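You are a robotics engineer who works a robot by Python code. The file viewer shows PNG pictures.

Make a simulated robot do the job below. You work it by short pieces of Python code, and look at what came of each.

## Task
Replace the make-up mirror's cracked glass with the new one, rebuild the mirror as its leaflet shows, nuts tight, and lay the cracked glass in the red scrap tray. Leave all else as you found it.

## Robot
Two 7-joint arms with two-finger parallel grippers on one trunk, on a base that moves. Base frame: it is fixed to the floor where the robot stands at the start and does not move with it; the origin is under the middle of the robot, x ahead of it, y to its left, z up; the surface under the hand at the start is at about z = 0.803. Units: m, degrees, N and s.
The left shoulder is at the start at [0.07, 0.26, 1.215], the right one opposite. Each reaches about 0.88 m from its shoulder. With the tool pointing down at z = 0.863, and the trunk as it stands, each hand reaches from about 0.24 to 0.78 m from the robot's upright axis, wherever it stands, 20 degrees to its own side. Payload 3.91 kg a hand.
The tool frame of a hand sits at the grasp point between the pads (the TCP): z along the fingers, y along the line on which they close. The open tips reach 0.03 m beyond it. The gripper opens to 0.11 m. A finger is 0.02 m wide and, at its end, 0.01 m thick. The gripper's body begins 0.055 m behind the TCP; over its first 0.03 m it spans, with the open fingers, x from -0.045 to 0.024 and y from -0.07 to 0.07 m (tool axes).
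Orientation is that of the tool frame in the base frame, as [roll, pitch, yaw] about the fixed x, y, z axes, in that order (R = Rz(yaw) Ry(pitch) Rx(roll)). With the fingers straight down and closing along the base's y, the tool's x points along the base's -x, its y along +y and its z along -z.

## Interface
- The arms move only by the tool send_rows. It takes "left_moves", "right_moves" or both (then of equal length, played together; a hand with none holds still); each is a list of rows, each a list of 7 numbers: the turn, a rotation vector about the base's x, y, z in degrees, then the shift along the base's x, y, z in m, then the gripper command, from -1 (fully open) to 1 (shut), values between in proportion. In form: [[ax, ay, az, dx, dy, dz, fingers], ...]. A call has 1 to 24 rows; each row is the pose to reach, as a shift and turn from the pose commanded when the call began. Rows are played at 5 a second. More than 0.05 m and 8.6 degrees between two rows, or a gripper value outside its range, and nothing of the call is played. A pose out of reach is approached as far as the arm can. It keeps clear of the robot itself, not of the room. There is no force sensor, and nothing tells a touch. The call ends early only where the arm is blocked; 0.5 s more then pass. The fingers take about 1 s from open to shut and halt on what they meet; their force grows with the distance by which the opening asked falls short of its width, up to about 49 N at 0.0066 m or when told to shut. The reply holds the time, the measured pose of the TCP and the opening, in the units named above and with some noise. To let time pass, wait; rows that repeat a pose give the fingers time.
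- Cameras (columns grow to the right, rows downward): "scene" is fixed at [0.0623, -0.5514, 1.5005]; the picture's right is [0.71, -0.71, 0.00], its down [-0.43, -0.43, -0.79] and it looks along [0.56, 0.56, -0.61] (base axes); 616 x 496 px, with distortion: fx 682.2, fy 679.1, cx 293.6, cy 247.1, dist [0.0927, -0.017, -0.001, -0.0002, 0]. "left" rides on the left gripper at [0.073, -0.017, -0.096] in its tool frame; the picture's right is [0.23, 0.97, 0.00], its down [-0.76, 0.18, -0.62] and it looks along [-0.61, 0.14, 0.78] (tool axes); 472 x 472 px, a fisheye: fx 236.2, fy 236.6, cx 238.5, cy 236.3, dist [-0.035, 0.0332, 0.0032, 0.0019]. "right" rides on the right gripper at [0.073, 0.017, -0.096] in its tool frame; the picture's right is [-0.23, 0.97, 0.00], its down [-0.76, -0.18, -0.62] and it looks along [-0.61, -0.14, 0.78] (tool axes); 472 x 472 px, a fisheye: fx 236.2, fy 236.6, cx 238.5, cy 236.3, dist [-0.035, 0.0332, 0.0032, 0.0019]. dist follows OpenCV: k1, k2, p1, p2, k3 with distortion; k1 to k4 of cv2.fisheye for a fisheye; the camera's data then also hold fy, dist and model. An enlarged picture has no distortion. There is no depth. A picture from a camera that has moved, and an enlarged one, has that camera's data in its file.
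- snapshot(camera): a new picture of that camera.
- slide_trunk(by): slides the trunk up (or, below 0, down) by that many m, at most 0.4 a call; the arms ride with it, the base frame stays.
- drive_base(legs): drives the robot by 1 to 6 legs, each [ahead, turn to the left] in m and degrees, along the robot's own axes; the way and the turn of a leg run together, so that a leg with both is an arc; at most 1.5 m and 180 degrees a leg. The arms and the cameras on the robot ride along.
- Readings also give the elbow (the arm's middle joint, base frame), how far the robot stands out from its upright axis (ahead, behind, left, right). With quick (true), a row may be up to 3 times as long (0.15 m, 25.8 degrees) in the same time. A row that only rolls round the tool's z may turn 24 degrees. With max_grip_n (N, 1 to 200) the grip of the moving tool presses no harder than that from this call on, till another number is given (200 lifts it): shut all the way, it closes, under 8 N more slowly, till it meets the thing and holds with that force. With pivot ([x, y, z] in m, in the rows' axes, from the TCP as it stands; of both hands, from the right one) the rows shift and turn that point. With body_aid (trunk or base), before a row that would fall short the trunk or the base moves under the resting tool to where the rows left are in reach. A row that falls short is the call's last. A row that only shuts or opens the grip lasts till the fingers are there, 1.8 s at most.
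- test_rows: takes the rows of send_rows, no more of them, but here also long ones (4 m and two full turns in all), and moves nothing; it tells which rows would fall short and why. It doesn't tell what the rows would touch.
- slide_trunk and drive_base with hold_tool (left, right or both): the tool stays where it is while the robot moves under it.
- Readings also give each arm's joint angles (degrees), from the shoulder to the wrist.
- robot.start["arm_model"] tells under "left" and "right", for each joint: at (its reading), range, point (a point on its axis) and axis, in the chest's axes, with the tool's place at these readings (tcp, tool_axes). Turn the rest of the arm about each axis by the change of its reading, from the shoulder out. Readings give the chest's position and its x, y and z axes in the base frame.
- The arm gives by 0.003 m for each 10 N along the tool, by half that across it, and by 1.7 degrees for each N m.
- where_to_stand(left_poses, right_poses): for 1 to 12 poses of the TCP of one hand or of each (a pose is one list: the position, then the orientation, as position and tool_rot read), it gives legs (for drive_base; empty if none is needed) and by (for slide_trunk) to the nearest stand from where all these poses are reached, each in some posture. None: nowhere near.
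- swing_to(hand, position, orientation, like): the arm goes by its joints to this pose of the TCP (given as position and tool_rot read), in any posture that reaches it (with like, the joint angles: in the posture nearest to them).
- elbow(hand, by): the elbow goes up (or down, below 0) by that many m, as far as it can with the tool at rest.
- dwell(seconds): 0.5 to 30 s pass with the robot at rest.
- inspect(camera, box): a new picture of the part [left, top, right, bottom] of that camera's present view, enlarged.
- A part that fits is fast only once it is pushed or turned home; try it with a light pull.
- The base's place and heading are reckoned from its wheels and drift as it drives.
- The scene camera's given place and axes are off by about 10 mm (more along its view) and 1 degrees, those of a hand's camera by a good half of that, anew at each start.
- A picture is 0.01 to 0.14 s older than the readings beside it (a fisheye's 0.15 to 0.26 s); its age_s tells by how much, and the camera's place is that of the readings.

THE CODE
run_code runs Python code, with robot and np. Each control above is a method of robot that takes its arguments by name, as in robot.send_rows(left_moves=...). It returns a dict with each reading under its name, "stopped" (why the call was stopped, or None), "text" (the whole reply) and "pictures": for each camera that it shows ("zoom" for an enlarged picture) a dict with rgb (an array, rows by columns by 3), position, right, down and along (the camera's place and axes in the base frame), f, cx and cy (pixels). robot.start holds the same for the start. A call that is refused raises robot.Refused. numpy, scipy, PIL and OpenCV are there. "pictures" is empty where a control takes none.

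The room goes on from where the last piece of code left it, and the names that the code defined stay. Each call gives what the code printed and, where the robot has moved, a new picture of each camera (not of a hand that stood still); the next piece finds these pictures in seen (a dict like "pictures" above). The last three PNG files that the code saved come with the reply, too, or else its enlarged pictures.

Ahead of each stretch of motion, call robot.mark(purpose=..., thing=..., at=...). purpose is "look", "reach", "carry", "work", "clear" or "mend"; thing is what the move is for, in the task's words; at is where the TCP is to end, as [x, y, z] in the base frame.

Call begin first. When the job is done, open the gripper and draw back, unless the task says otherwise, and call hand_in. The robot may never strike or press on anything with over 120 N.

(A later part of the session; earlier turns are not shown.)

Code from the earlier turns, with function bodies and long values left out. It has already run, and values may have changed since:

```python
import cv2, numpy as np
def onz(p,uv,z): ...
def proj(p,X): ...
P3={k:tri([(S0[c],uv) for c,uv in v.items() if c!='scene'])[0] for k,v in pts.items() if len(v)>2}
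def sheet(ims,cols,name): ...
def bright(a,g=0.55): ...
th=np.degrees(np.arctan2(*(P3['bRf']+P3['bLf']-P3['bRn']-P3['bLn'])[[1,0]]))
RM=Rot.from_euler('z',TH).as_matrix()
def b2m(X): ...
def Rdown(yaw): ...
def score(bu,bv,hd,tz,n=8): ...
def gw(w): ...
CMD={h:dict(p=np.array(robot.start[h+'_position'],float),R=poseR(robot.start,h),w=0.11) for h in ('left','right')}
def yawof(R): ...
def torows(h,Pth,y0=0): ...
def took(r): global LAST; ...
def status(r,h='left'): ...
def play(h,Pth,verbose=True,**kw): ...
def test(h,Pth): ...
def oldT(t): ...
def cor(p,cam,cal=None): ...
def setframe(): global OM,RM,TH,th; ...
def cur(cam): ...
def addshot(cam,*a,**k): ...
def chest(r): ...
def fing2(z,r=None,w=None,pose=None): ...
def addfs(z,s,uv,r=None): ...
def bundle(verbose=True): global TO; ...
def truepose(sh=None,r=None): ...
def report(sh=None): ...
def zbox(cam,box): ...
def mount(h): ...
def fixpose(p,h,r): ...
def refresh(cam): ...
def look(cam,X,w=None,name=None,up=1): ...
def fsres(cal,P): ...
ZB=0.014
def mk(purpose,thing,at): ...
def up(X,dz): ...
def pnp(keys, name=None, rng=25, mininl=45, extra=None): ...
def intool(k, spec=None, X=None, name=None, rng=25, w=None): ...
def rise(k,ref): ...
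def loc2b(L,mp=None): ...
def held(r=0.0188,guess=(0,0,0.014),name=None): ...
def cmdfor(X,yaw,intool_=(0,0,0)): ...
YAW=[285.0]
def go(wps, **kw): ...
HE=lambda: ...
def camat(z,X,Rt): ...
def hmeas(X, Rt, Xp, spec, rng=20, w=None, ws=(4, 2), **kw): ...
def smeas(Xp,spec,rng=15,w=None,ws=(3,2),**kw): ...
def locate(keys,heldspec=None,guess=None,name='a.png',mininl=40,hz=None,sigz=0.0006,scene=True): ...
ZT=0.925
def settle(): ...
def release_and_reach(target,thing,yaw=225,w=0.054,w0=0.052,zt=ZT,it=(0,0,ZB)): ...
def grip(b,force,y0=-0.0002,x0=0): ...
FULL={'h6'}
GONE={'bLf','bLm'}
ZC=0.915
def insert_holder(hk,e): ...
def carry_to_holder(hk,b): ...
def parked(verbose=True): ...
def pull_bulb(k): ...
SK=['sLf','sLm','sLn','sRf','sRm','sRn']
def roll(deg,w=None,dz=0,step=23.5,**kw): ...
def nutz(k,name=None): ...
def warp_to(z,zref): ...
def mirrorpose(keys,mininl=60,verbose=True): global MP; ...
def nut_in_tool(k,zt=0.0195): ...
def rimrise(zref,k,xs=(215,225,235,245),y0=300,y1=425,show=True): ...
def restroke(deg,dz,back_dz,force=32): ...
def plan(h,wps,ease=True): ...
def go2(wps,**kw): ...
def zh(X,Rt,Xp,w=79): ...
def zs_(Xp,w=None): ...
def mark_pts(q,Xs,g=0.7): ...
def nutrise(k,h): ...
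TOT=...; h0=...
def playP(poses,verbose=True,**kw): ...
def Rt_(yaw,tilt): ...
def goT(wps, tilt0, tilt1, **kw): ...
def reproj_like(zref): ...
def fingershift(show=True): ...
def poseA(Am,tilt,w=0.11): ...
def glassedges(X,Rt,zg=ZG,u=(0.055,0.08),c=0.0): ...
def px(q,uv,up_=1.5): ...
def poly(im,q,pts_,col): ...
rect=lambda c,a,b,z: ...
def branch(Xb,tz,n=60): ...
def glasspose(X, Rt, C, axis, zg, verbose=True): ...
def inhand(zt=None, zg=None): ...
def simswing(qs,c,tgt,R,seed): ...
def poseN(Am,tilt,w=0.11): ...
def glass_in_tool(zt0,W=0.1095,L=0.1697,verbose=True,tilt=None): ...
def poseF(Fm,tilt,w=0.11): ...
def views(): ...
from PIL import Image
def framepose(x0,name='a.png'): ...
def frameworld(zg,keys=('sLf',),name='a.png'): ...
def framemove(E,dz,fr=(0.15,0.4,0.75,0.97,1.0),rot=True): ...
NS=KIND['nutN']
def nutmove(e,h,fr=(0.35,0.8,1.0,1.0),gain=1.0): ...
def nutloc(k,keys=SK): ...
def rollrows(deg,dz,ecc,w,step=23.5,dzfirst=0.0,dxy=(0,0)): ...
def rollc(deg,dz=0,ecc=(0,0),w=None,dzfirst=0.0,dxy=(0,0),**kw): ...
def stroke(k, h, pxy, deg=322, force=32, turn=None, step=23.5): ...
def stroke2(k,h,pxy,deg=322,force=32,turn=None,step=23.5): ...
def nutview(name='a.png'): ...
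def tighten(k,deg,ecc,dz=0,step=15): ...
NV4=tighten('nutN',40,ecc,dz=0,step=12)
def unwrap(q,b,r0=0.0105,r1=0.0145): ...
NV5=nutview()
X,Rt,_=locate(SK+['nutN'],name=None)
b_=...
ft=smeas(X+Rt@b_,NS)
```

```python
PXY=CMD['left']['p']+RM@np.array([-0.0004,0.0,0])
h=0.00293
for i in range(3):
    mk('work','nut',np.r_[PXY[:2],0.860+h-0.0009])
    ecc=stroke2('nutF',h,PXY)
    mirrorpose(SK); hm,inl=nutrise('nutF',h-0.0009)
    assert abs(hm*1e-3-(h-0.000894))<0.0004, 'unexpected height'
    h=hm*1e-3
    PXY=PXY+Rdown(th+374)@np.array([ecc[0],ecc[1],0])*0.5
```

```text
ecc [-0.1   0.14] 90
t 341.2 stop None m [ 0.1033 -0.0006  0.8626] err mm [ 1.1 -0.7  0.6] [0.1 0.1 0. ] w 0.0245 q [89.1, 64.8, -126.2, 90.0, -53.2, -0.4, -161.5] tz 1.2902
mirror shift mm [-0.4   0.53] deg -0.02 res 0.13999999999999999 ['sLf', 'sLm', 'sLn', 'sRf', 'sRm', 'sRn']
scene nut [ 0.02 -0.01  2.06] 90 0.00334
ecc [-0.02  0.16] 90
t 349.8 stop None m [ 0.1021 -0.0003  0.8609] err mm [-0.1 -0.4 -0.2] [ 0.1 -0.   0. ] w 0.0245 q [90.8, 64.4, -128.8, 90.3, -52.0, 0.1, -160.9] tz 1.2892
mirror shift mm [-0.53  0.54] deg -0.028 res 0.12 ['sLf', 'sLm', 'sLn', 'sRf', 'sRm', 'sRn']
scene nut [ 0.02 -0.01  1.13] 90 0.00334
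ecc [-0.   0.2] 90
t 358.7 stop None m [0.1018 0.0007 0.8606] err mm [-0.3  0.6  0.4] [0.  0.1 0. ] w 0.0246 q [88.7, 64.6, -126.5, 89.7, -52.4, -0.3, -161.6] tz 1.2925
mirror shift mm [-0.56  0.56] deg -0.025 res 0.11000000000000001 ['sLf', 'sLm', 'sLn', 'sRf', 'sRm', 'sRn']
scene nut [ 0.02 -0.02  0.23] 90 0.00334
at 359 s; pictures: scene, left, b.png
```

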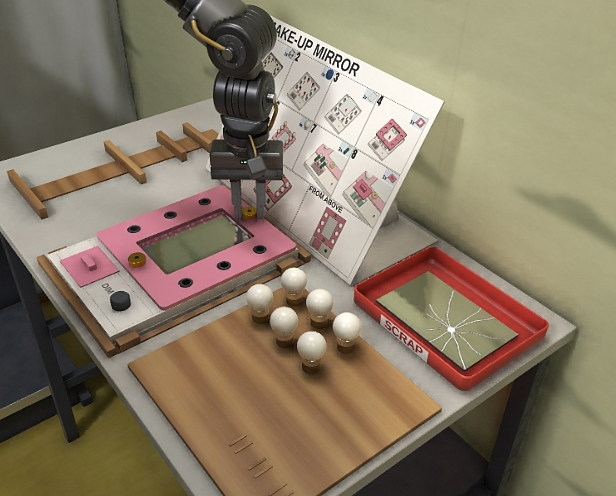

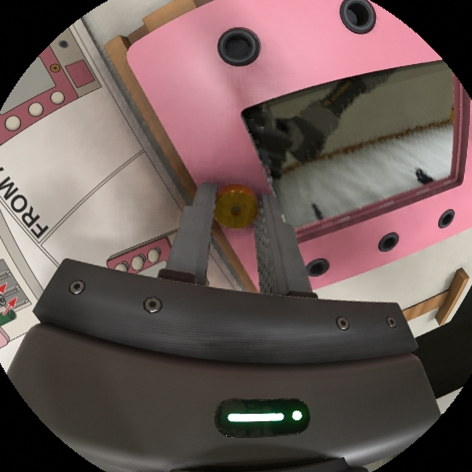

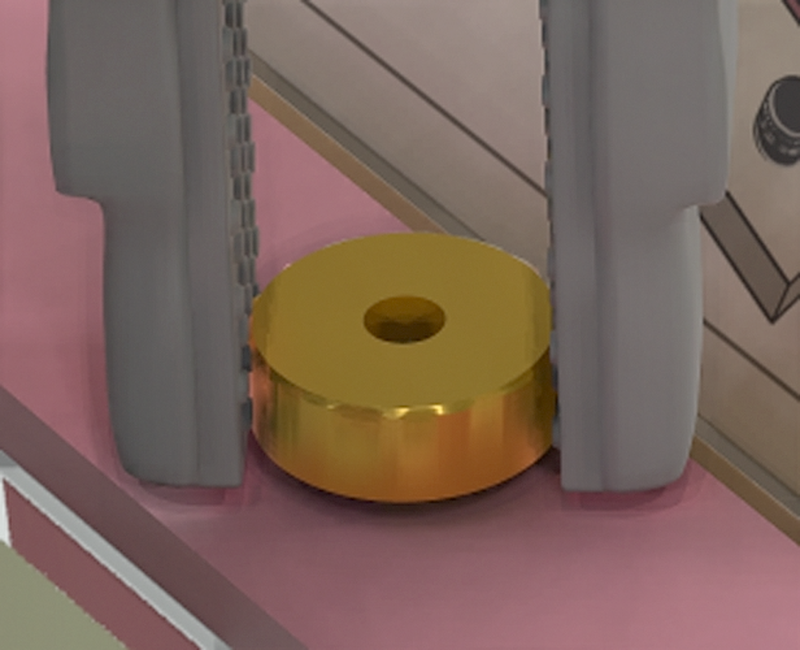

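```python
mk('work','nut',np.r_[PXY[:2],0.860])
ecc=stroke2('nutF',0.00023,PXY,turn=0,force=200)
NV0=nutview()
NV1=tighten('nutF',245,ecc,dz=-0.00045,step=21); S4=zs_(P3['nutF'],24)
sheet([cv2.resize(bright(q['rgb'],0.6),(800,800),interpolation=cv2.INTER_CUBIC) for q in (NV0,NV1)],2,'a.png'); print(YAW)
```

```text
ecc [0.14 0.11] 90
t 366.7 stop None m [0.1012 0.0005 0.8601] err mm [-0.6  0.2  0.3] [-0.   0.2  0.3] w 0.024 q [82.1, 66.3, -115.6, 88.8, -57.2, -2.3, -86.7] tz 1.2925
mirror shift mm [-0.6   0.57] deg -0.023 res 0.11000000000000001 ['sLf', 'sLm', 'sLn', 'sRf', 'sRm', 'sRn']
scene nut [-0.36  0.23 -0.15] 25 0.00275
nut in tool [ 1.26 -0.07 20.  ] 75 0.00341
[np.float64(129.0)]
at 367 s; pictures: scene, left, b.png, a.png
```

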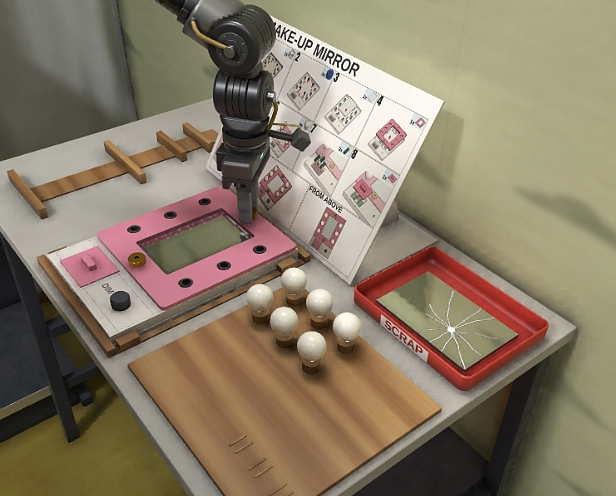

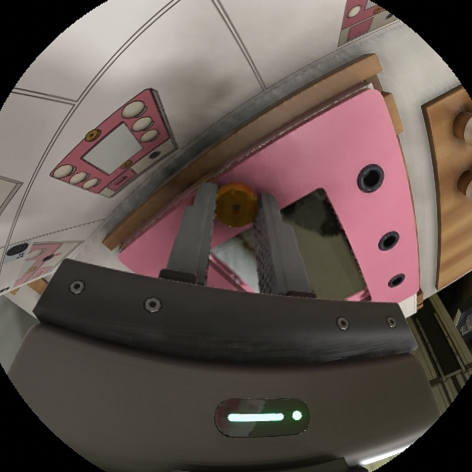

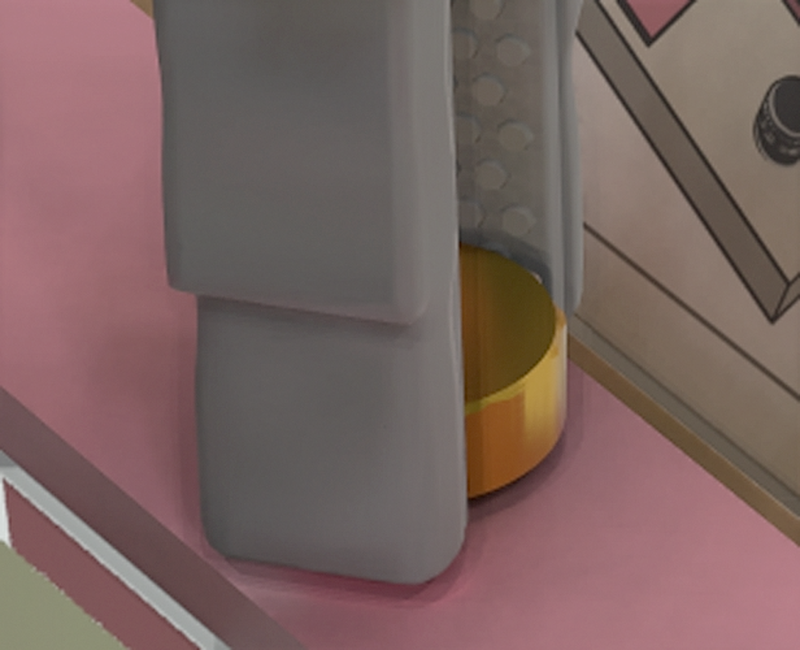

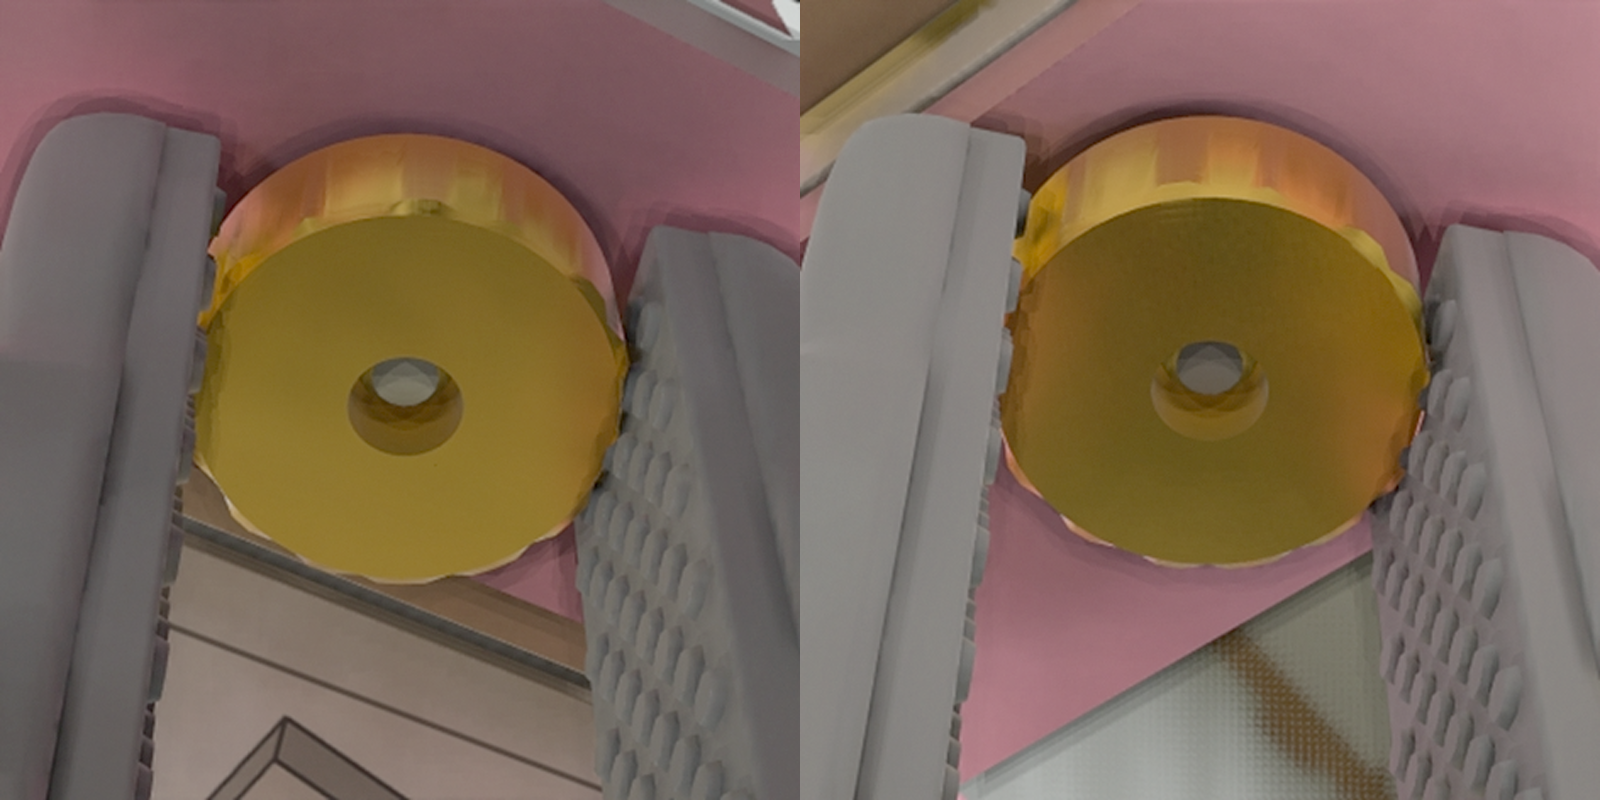

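```python
mk('work','nut',CMD['left']['p'])
NV2=tighten('nutF',20,(0.0005,0.0001),dz=0.0,step=10); S5=zs_(P3['nutF'],24)
sheet([cv2.resize(bright(q['rgb'],0.6),(800,800),interpolation=cv2.INTER_CUBIC) for q in (NV1,NV2)],2,'a.png'); print(YAW)
sheet([bright(q['rgb'],0.6) for q in (S4,S5)],2,'b.png')
```

```text
t 367.8 stop None m [0.1015 0.0005 0.8601] err mm [-0.5  0.1  0.3] [0.2 0.1 0.9] w 0.024 q [83.2, 66.0, -117.3, 88.9, -56.6, -2.1, -105.8] tz 1.2925
mirror shift mm [-0.6   0.57] deg -0.027 res 0.12 ['sLf', 'sLm', 'sLn', 'sRf', 'sRm', 'sRn']
scene nut [ 2.25 -1.46  0.  ] 31 0.00321
nut in tool [ 1.22 -0.07 20.  ] 74 0.0034
[np.float64(109.0)]
at 368 s; pictures: scene, left, a.png, b.png
```

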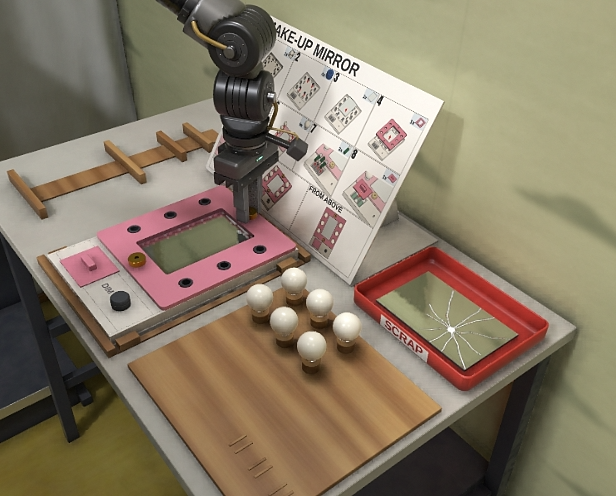

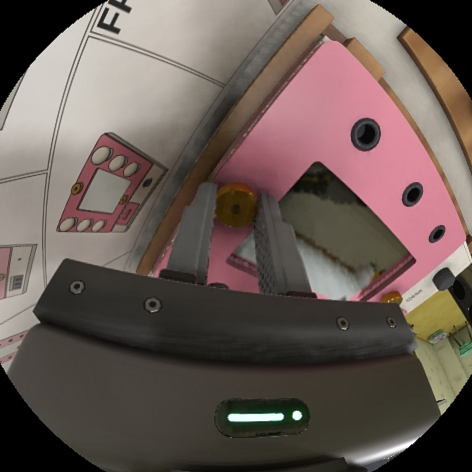

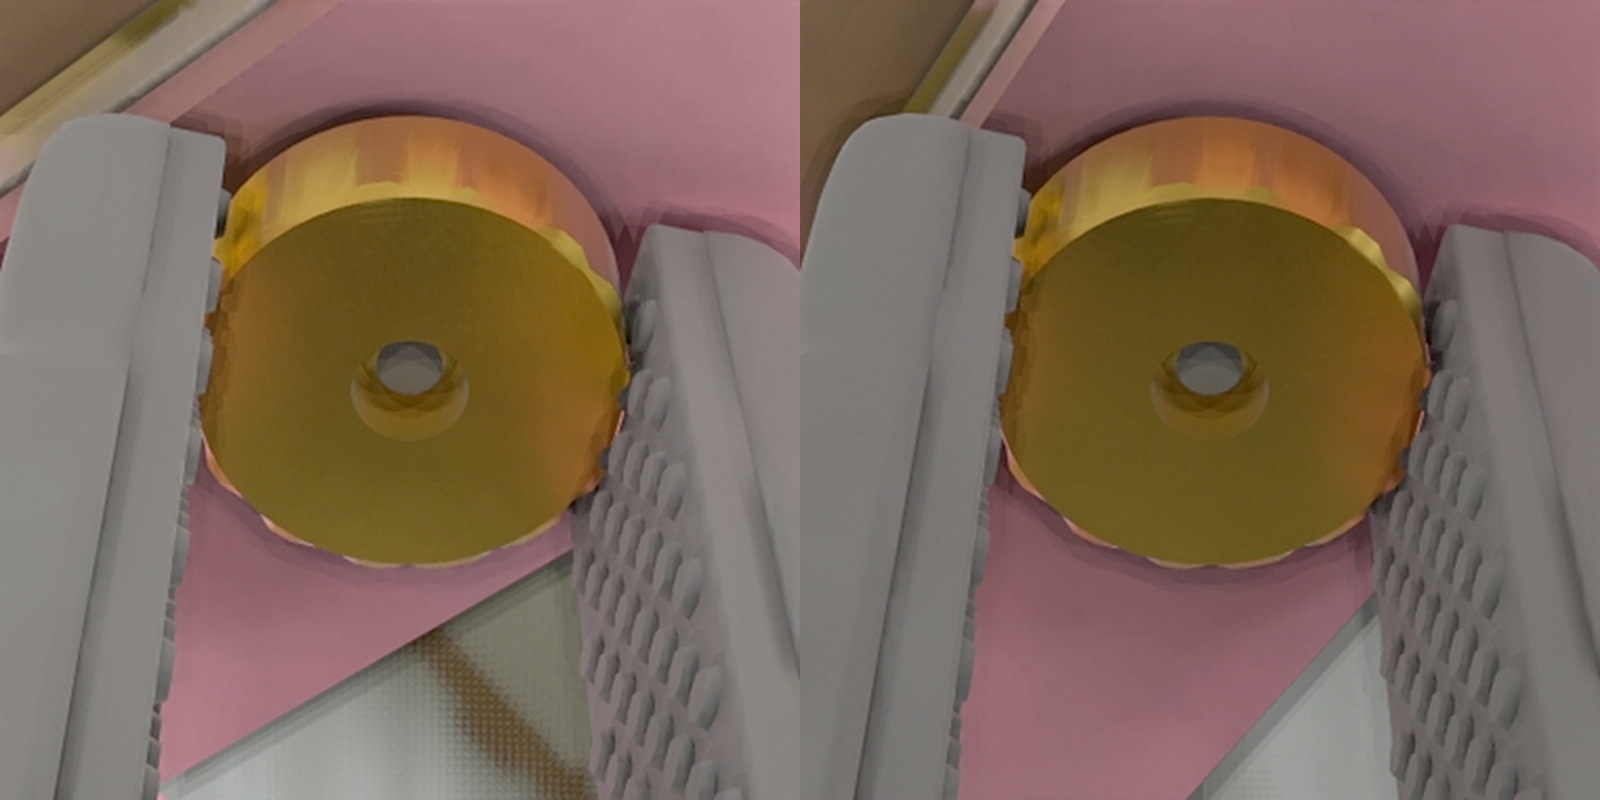

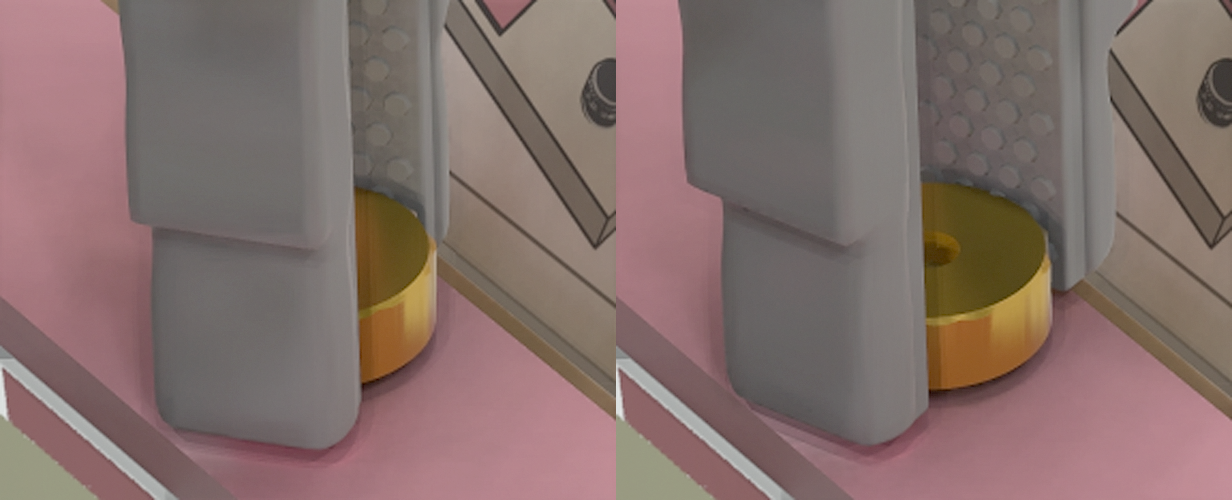

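```python
mk('work','nut',CMD['left']['p'])
NV3=tighten('nutF',20,(0.0005,0.0001),dz=0.0,step=10); S6=zs_(P3['nutF'],24)
sheet([cv2.resize(bright(q['rgb'],0.6),(800,800),interpolation=cv2.INTER_CUBIC) for q in (NV2,NV3)],2,'a.png'); print(YAW)
sheet([bright(q['rgb'],0.6) for q in (S5,S6)],2,'b.png')
```

```text
t 369.1 stop None m [ 0.1016 -0.0003  0.8603] err mm [-0.7 -0.7  0.5] [0.1 0.1 0.8] w 0.024 q [84.8, 65.4, -120.4, 88.9, -55.1, -1.6, -125.2] tz 1.2943
mirror shift mm [-0.59  0.56] deg -0.032 res 0.13 ['sLf', 'sLm', 'sLn', 'sRf', 'sRm', 'sRn']
scene nut [ 0.03 -0.02 -0.24] 90 0.00332
nut in tool [ 0.96 -0.07 20.  ] 61 0.00341
[np.float64(89.0)]
at 369 s; pictures: scene, left, a.png, b.png
```

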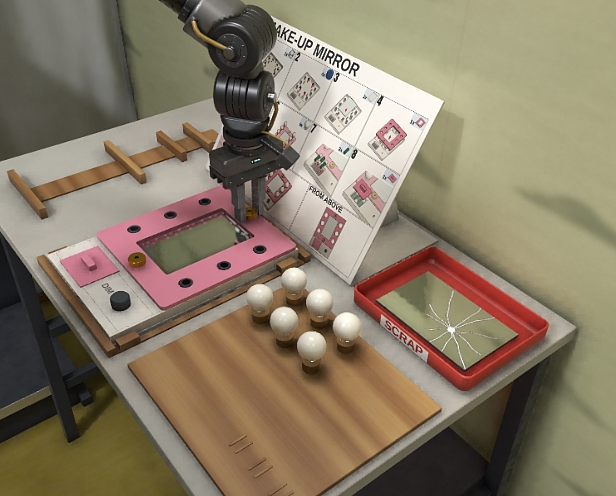

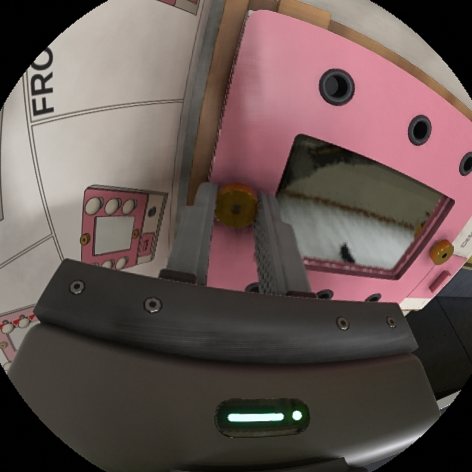

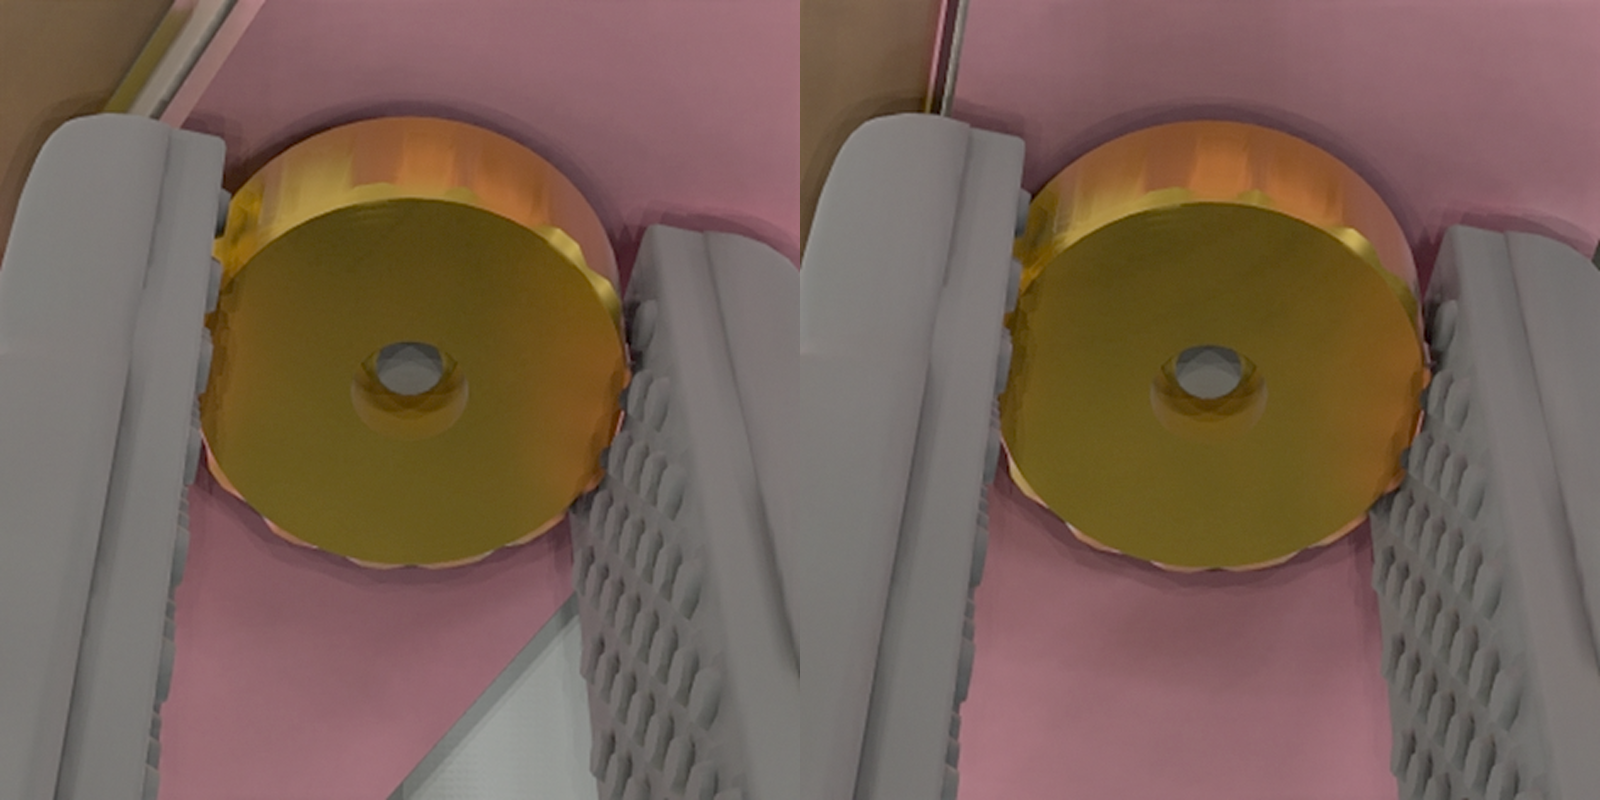

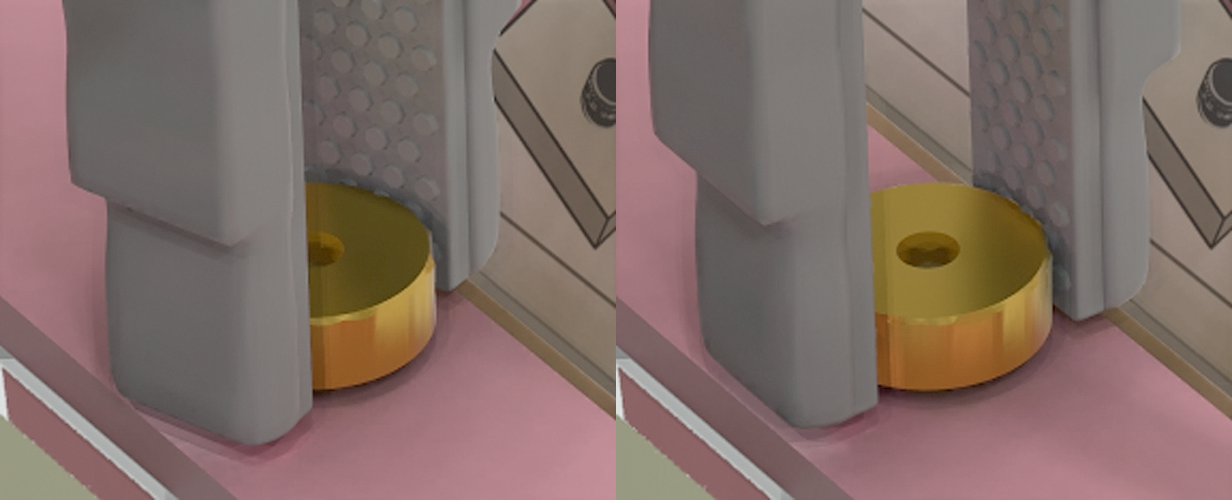

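```python
from scipy.ndimage import map_coordinates
def unwrap(q,ex):
    # q holds the camera pose for the commanded hand pose at that time; work in the tool frame
    t,M=HE(); 
    return None
def polar(q,Xc,Rt_,rs=np.linspace(0.0105,0.0145,60),an=np.arange(-180,180,0.25)):
    a=np.radians(an); P=np.array([[Xc+Rt_@[r*np.cos(x),r*np.sin(x),0] for x in a] for r in rs]).reshape(-1,3)
    uv=np.array([proj(q,p) for p in P[::1]]) if False else None
    d=P-q['position']; u=q['cx']+q['f']*(d@q['right'])/(d@q['along']); v=q['cy']+q['f']*(d@q['down'])/(d@q['along'])
    im=bright(q['rgb'],0.6)
    return np.dstack([map_coordinates(im[...,c].astype(float),[v,u],order=1).reshape(len(rs),-1) for c in range(3)]).astype(np.uint8)
outs=[]
for q,yaw,ex in ((NV1,129,1.26),(NV2,109,1.22),(NV3,89,0.96)):
    t,M=HE(); Rt_q=Rdown(th+yaw); Xq=q['position']-Rt_q@t
    outs.append(polar(q,Xq+Rt_q@[ex*1e-3,-0.00007,0.020],Rt_q))
for q in (S4,S5,S6):
    outs.append(polar(q,up(P3['nutF'],-0.0007),RM))
im=np.vstack([np.vstack([cv2.resize(o,None,fx=1,fy=2),np.zeros((4,o.shape[1],3),np.uint8)]) for o in outs])
for x in range(0,1440,80): im[:6,x]=255
Image.fromarray(im).save('a.png')
```

```text
at 369 s; pictures: a.png
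```

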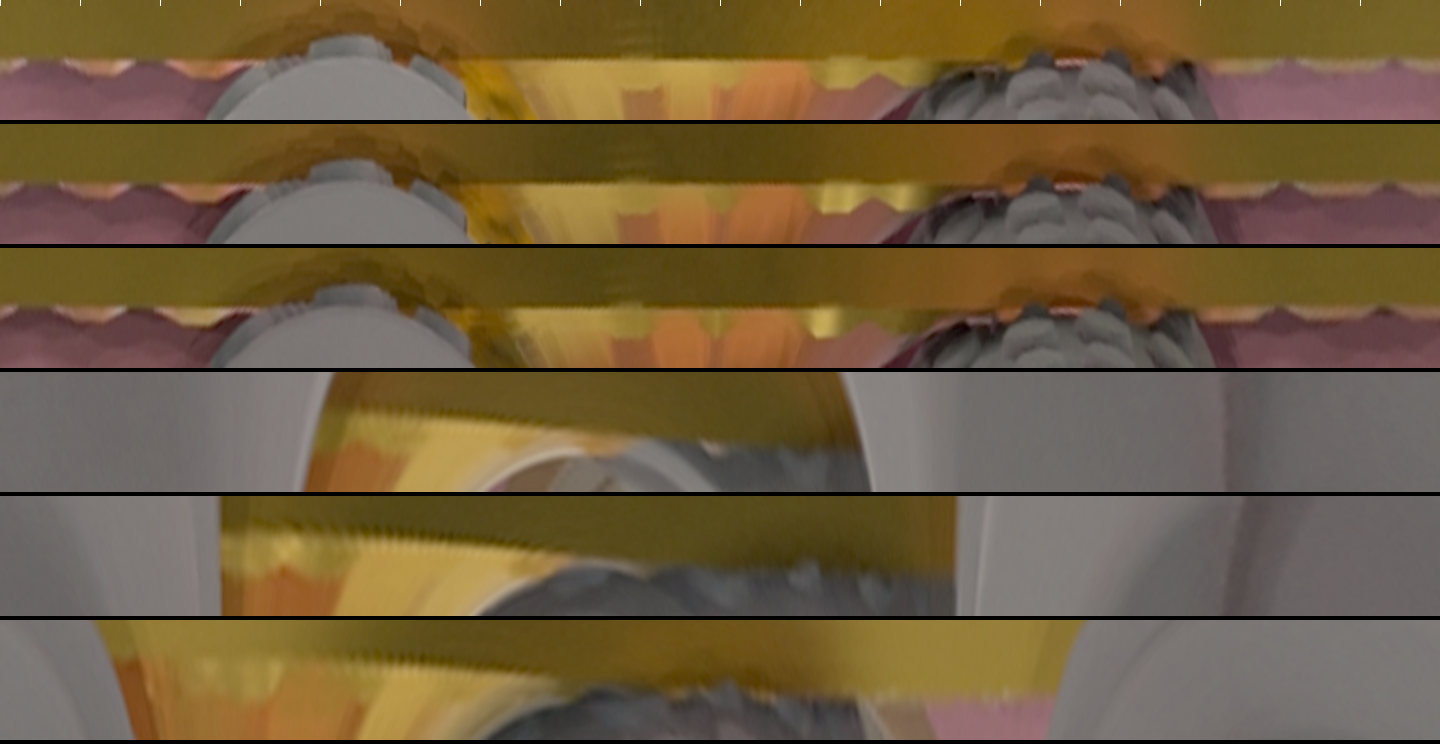

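```python
outs=[]
for q,yaw,ex in ((NV4,102,-0.12),(NV5,82,-0.09),(NV0,374,0.14),(NV1,129,1.26),(NV3,89,0.96)):
    t,M=HE(); Rt_q=Rdown(th+yaw); Xq=q['position']-Rt_q@t
    outs.append(polar(q,Xq+Rt_q@[ex*1e-3,-0.00007,0.020],Rt_q))
im=np.vstack([np.vstack([cv2.resize(np.roll(o,720,1),None,fx=1,fy=2),np.zeros((4,o.shape[1],3),np.uint8)]) for o in outs])
for x in range(0,1440,80): im[:6,x]=255
Image.fromarray(im).save('a.png')
import os
fs=sorted(os.listdir('.')); print(len(fs),fs[:10],fs[-10:])
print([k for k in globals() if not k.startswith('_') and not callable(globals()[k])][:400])
```

```text
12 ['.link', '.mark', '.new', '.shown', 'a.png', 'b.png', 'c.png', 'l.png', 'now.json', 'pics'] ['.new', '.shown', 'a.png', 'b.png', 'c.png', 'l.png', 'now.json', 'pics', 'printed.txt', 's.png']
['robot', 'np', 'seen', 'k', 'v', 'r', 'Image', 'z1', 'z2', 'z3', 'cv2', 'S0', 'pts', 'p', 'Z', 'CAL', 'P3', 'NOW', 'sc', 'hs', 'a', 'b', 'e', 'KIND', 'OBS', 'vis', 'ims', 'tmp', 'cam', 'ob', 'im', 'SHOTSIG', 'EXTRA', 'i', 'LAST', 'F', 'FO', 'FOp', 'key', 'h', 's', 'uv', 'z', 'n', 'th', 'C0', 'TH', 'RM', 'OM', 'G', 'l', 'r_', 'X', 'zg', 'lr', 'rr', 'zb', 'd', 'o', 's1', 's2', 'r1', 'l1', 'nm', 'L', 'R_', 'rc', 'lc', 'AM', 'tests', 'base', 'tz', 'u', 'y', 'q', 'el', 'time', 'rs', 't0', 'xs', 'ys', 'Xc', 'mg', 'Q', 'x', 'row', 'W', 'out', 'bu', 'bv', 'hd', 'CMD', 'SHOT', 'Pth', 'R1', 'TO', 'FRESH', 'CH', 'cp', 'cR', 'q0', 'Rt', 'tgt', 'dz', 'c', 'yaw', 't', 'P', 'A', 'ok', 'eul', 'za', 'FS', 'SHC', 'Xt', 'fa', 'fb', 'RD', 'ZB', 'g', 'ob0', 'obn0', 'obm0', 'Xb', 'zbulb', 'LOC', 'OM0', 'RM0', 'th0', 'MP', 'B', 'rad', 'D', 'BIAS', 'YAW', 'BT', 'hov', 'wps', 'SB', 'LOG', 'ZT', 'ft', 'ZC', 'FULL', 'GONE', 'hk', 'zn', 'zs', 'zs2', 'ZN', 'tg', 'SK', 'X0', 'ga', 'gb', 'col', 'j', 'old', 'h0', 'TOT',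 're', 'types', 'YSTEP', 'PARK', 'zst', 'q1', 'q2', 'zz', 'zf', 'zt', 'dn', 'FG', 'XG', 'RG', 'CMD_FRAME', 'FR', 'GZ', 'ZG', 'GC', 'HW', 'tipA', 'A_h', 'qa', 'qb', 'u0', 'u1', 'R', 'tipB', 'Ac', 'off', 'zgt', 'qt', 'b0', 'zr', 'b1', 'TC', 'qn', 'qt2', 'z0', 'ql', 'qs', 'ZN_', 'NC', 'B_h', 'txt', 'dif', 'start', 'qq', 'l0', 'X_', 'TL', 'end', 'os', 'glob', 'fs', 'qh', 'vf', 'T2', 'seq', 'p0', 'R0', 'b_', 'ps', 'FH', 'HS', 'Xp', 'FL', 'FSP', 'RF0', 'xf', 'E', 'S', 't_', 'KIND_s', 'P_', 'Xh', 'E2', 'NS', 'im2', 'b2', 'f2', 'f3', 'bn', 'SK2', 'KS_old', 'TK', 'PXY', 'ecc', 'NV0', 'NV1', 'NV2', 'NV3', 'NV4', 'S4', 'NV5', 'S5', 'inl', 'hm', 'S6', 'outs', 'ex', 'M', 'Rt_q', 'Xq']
at 369 s; pictures: a.png
```

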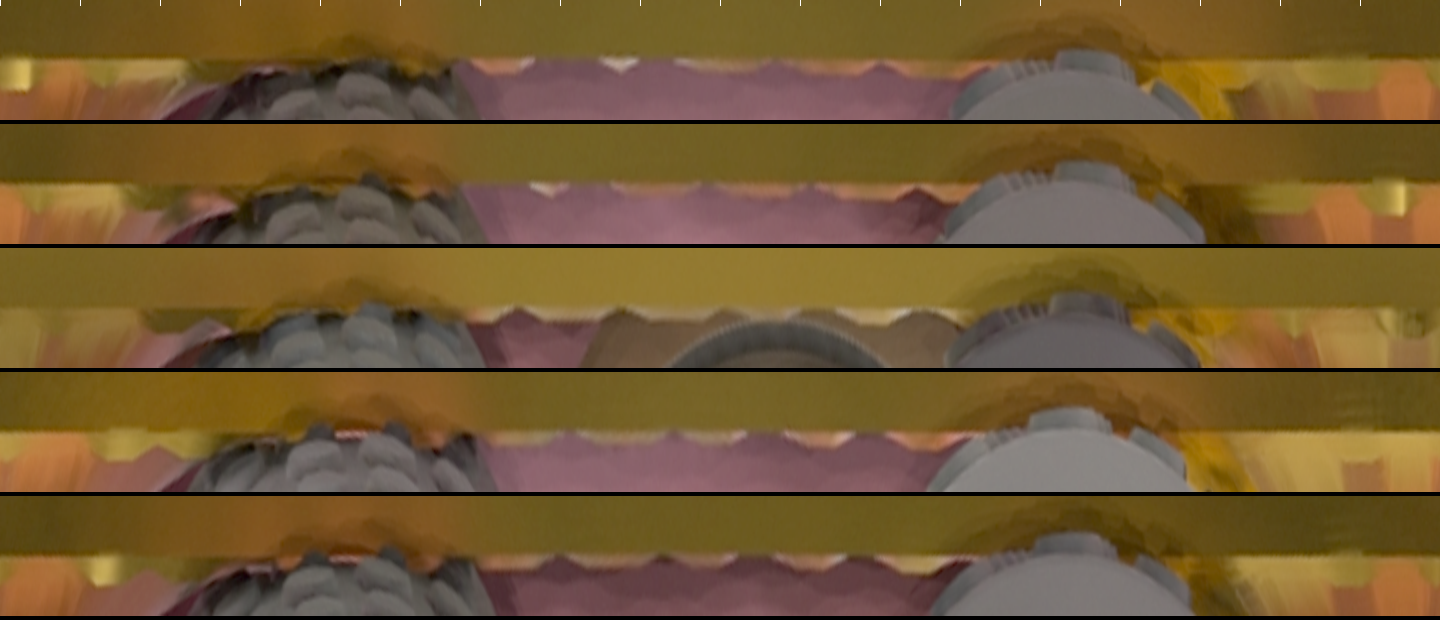

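```python
mk('work','nut',CMD['left']['p'])
NV6=tighten('nutF',17,(0.0005,0.0001),dz=0.0,step=10); S7=zs_(P3['nutF'],24)
def strips(L):
    outs=[]
    for q,yaw,ex in L:
        t,M=HE(); Rt_q=Rdown(th+yaw); Xq=q['position']-Rt_q@t
        outs.append(polar(q,Xq+Rt_q@[ex*1e-3,-0.00007,0.020],Rt_q))
    im=np.vstack([np.vstack([cv2.resize(np.roll(o,720,1),None,fx=1,fy=2),np.zeros((4,o.shape[1],3),np.uint8)]) for o in outs])
    for x in range(0,1440,80): im[:6,x]=255
    Image.fromarray(im).save('a.png')
b=nut_in_tool('nutN',0.02)
strips([(NV2,109,1.22),(NV3,89,0.96),(NV6,72,b[0]*1e3)])
sheet([bright(q['rgb'],0.6) for q in (S6,S7)],2,'b.png')
```

```text
t 370.0 stop None m [ 0.1019 -0.0002  0.8602] err mm [-0.5 -0.5  0.4] [0.4 0.  0.9] w 0.0241 q [85.8, 65.2, -122.0, 89.1, -54.3, -1.4, -141.7] tz 1.2943
mirror shift mm [-0.59  0.55] deg -0.034 res 0.11000000000000001 ['sLf', 'sLm', 'sLn', 'sRf', 'sRm', 'sRn']
scene nut [ 0.02 -0.01 -0.26] 90 0.00333
nut in tool [ 1.14 -0.09 20.  ] 55 0.00342
nut in tool [ 1.15 -0.09 20.  ] 58 0.00341
at 370 s; pictures: scene, left, a.png, b.png
```

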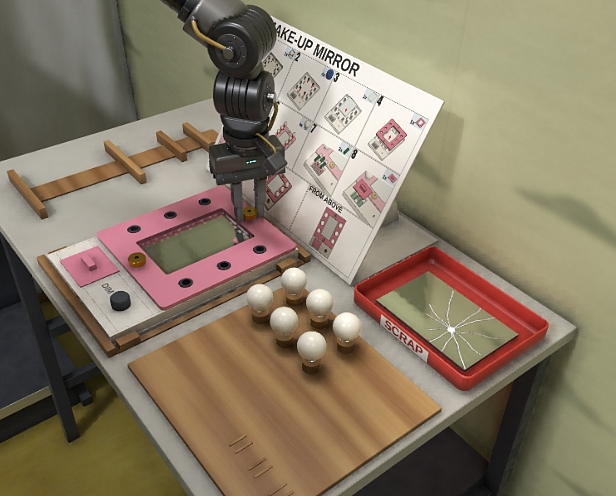

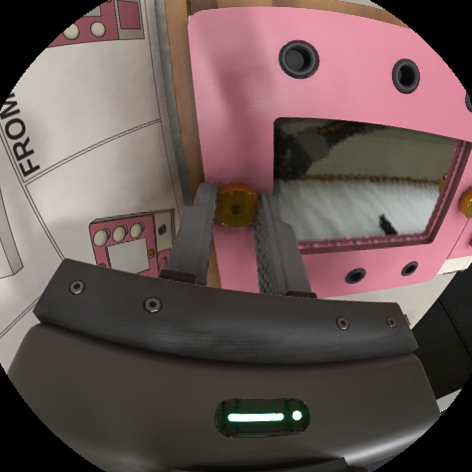

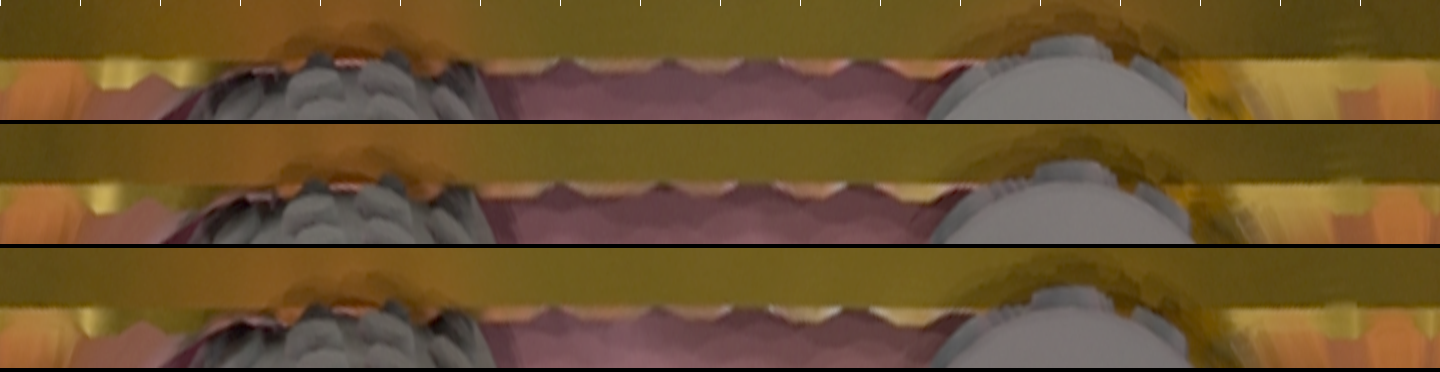

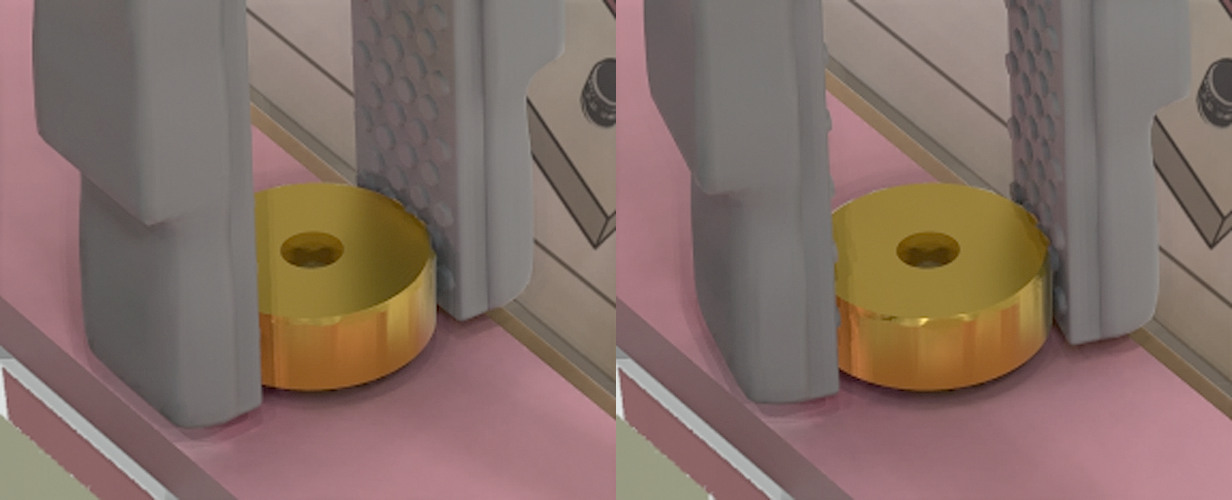

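```python
p=CMD['left']['p'].copy()
mk('clear','nut',up(p,0.03))
play('left',np.array([[*p,0,0.054]])); settle()
mirrorpose(SK); nutrise('nutF',0.0); S8=zs_(P3['nutF'],24)
sheet([bright(q['rgb'],0.6) for q in (S7,S8)],2,'b.png')
parked(); print(FULL,GONE,ZT,ZC,ZB)
Image.fromarray(robot.inspect(camera='scene',box=[200,10,450,210])['pictures']['zoom']['rgb']).resize((1232,990)).save('a.png')
```

```text
t 370.8 stop None m [ 0.1019 -0.0002  0.86  ] err mm [-0.5 -0.5  0.2] [0.2 0.  0.2] w 0.0544 q [85.8, 65.2, -122.1, 89.1, -54.2, -1.4, -142.4] tz 1.2943
mirror shift mm [-0.59  0.55] deg -0.034 res 0.11000000000000001 ['sLf', 'sLm', 'sLn', 'sRf', 'sRm', 'sRn']
scene nut [ 0.01 -0.01 -0.26] 90 0.00334
h1 [-0.2  0.4 26.3] 76 | h2 [-0.5  0.8 26.3] 81 | h3 [ 0.8  0.7 26.3] 84 | h4 [-0.3  0.3 26.3] 63 | h5 [ 0.5  0.3 26.3] 71 | h6 [ 0.2  0.  26.3] 77 | {'h2', 'h3', 'h5', 'h4', 'h1', 'h6'} {'bRn', 'bLf', 'bLn', 'bRf', 'bLm', 'bRm'} 0.925 0.915 0.014
at 371 s; pictures: scene, left, b.png, a.png
```

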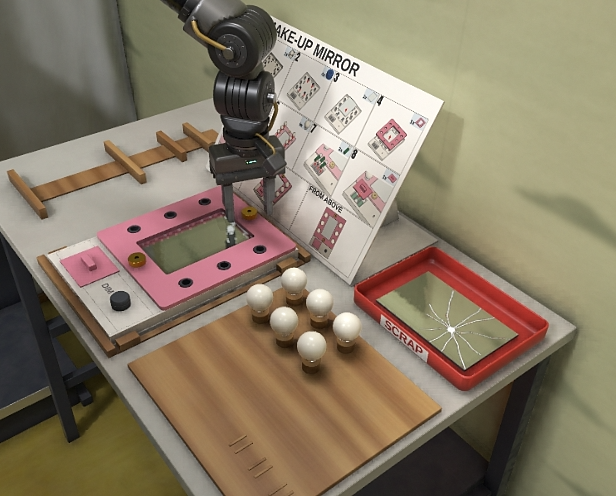

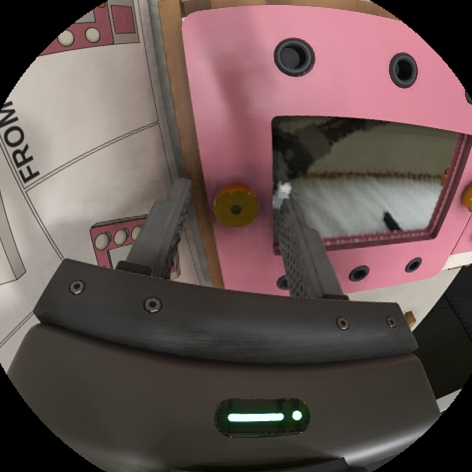

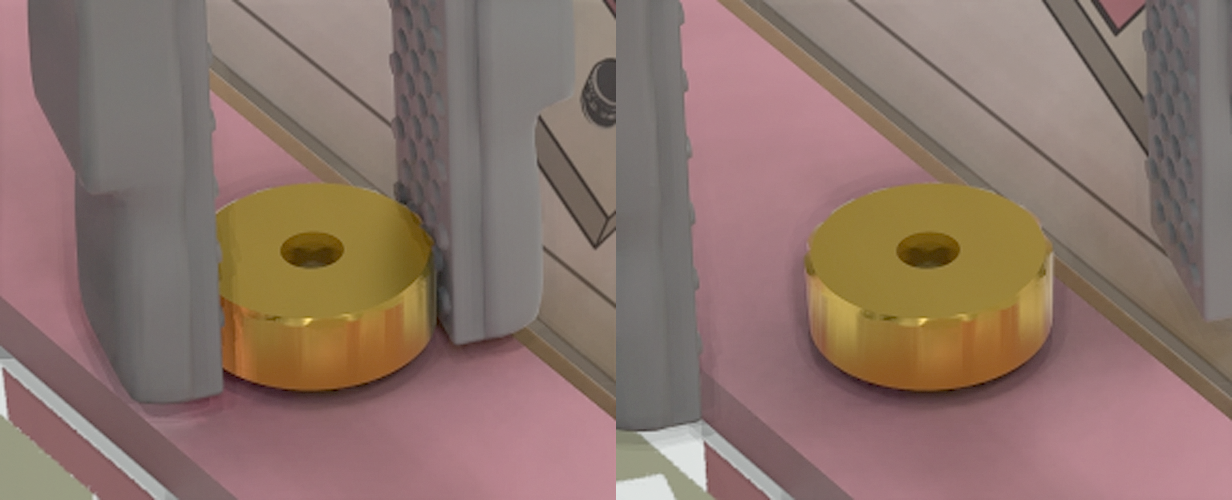

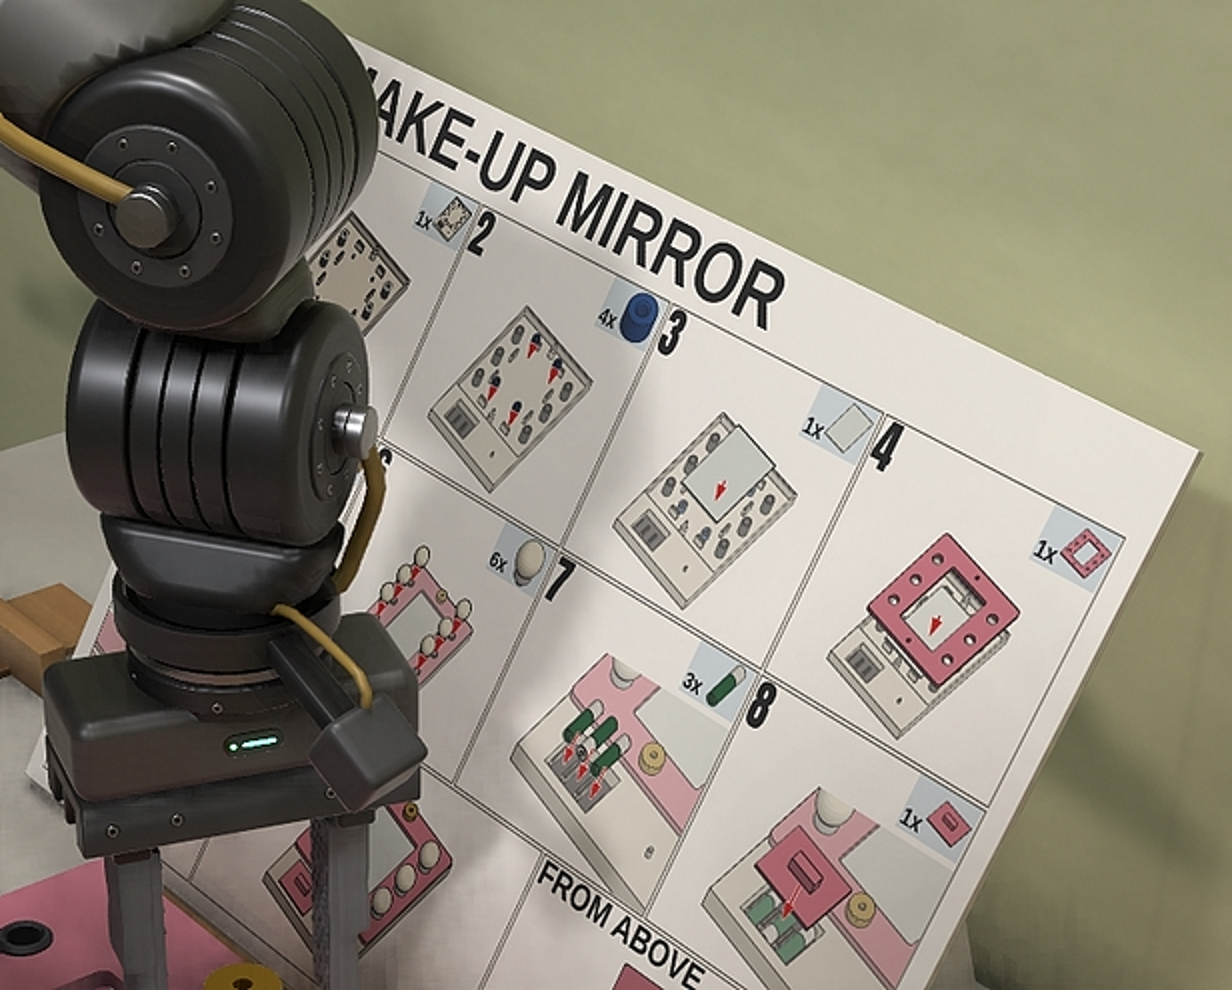

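```python
fs=sorted(os.listdir('pics')); print(len(fs),fs[:5],fs[-5:])
im=Image.open('pics/'+fs[-1]); print(im.info, im.size)
print(TOT, h0)
for nm in ('zn','zs','zs2','zst'):
    v=globals()[nm]; print(nm,type(v), list(v.keys()) if isinstance(v,dict) else v)
```

```text
3680 ['000_left.json', '000_left.png', '000_right.json', '000_right.png', '000_scene.json'] ['997_zoom.png', '998_zoom.json', '998_zoom.png', '999_zoom.json', '999_zoom.png']
{} (616, 500)
1513 3.34440749062459
zn <class 'dict'> ['position', 'right', 'down', 'along', 'f', 'cx', 'cy', 'age_s', 'rgb', 'cam']
zs <class 'dict'> ['position', 'right', 'down', 'along', 'f', 'cx', 'cy', 'age_s', 'rgb', 'cam']
zs2 <class 'dict'> ['position', 'right', 'down', 'along', 'f', 'cx', 'cy', 'age_s', 'rgb', 'cam']
zst <class 'dict'> ['position', 'right', 'down', 'along', 'f', 'cx', 'cy', 'age_s', 'rgb', 'cam']
at 371 s; pictures: none, as the robot has not moved
```

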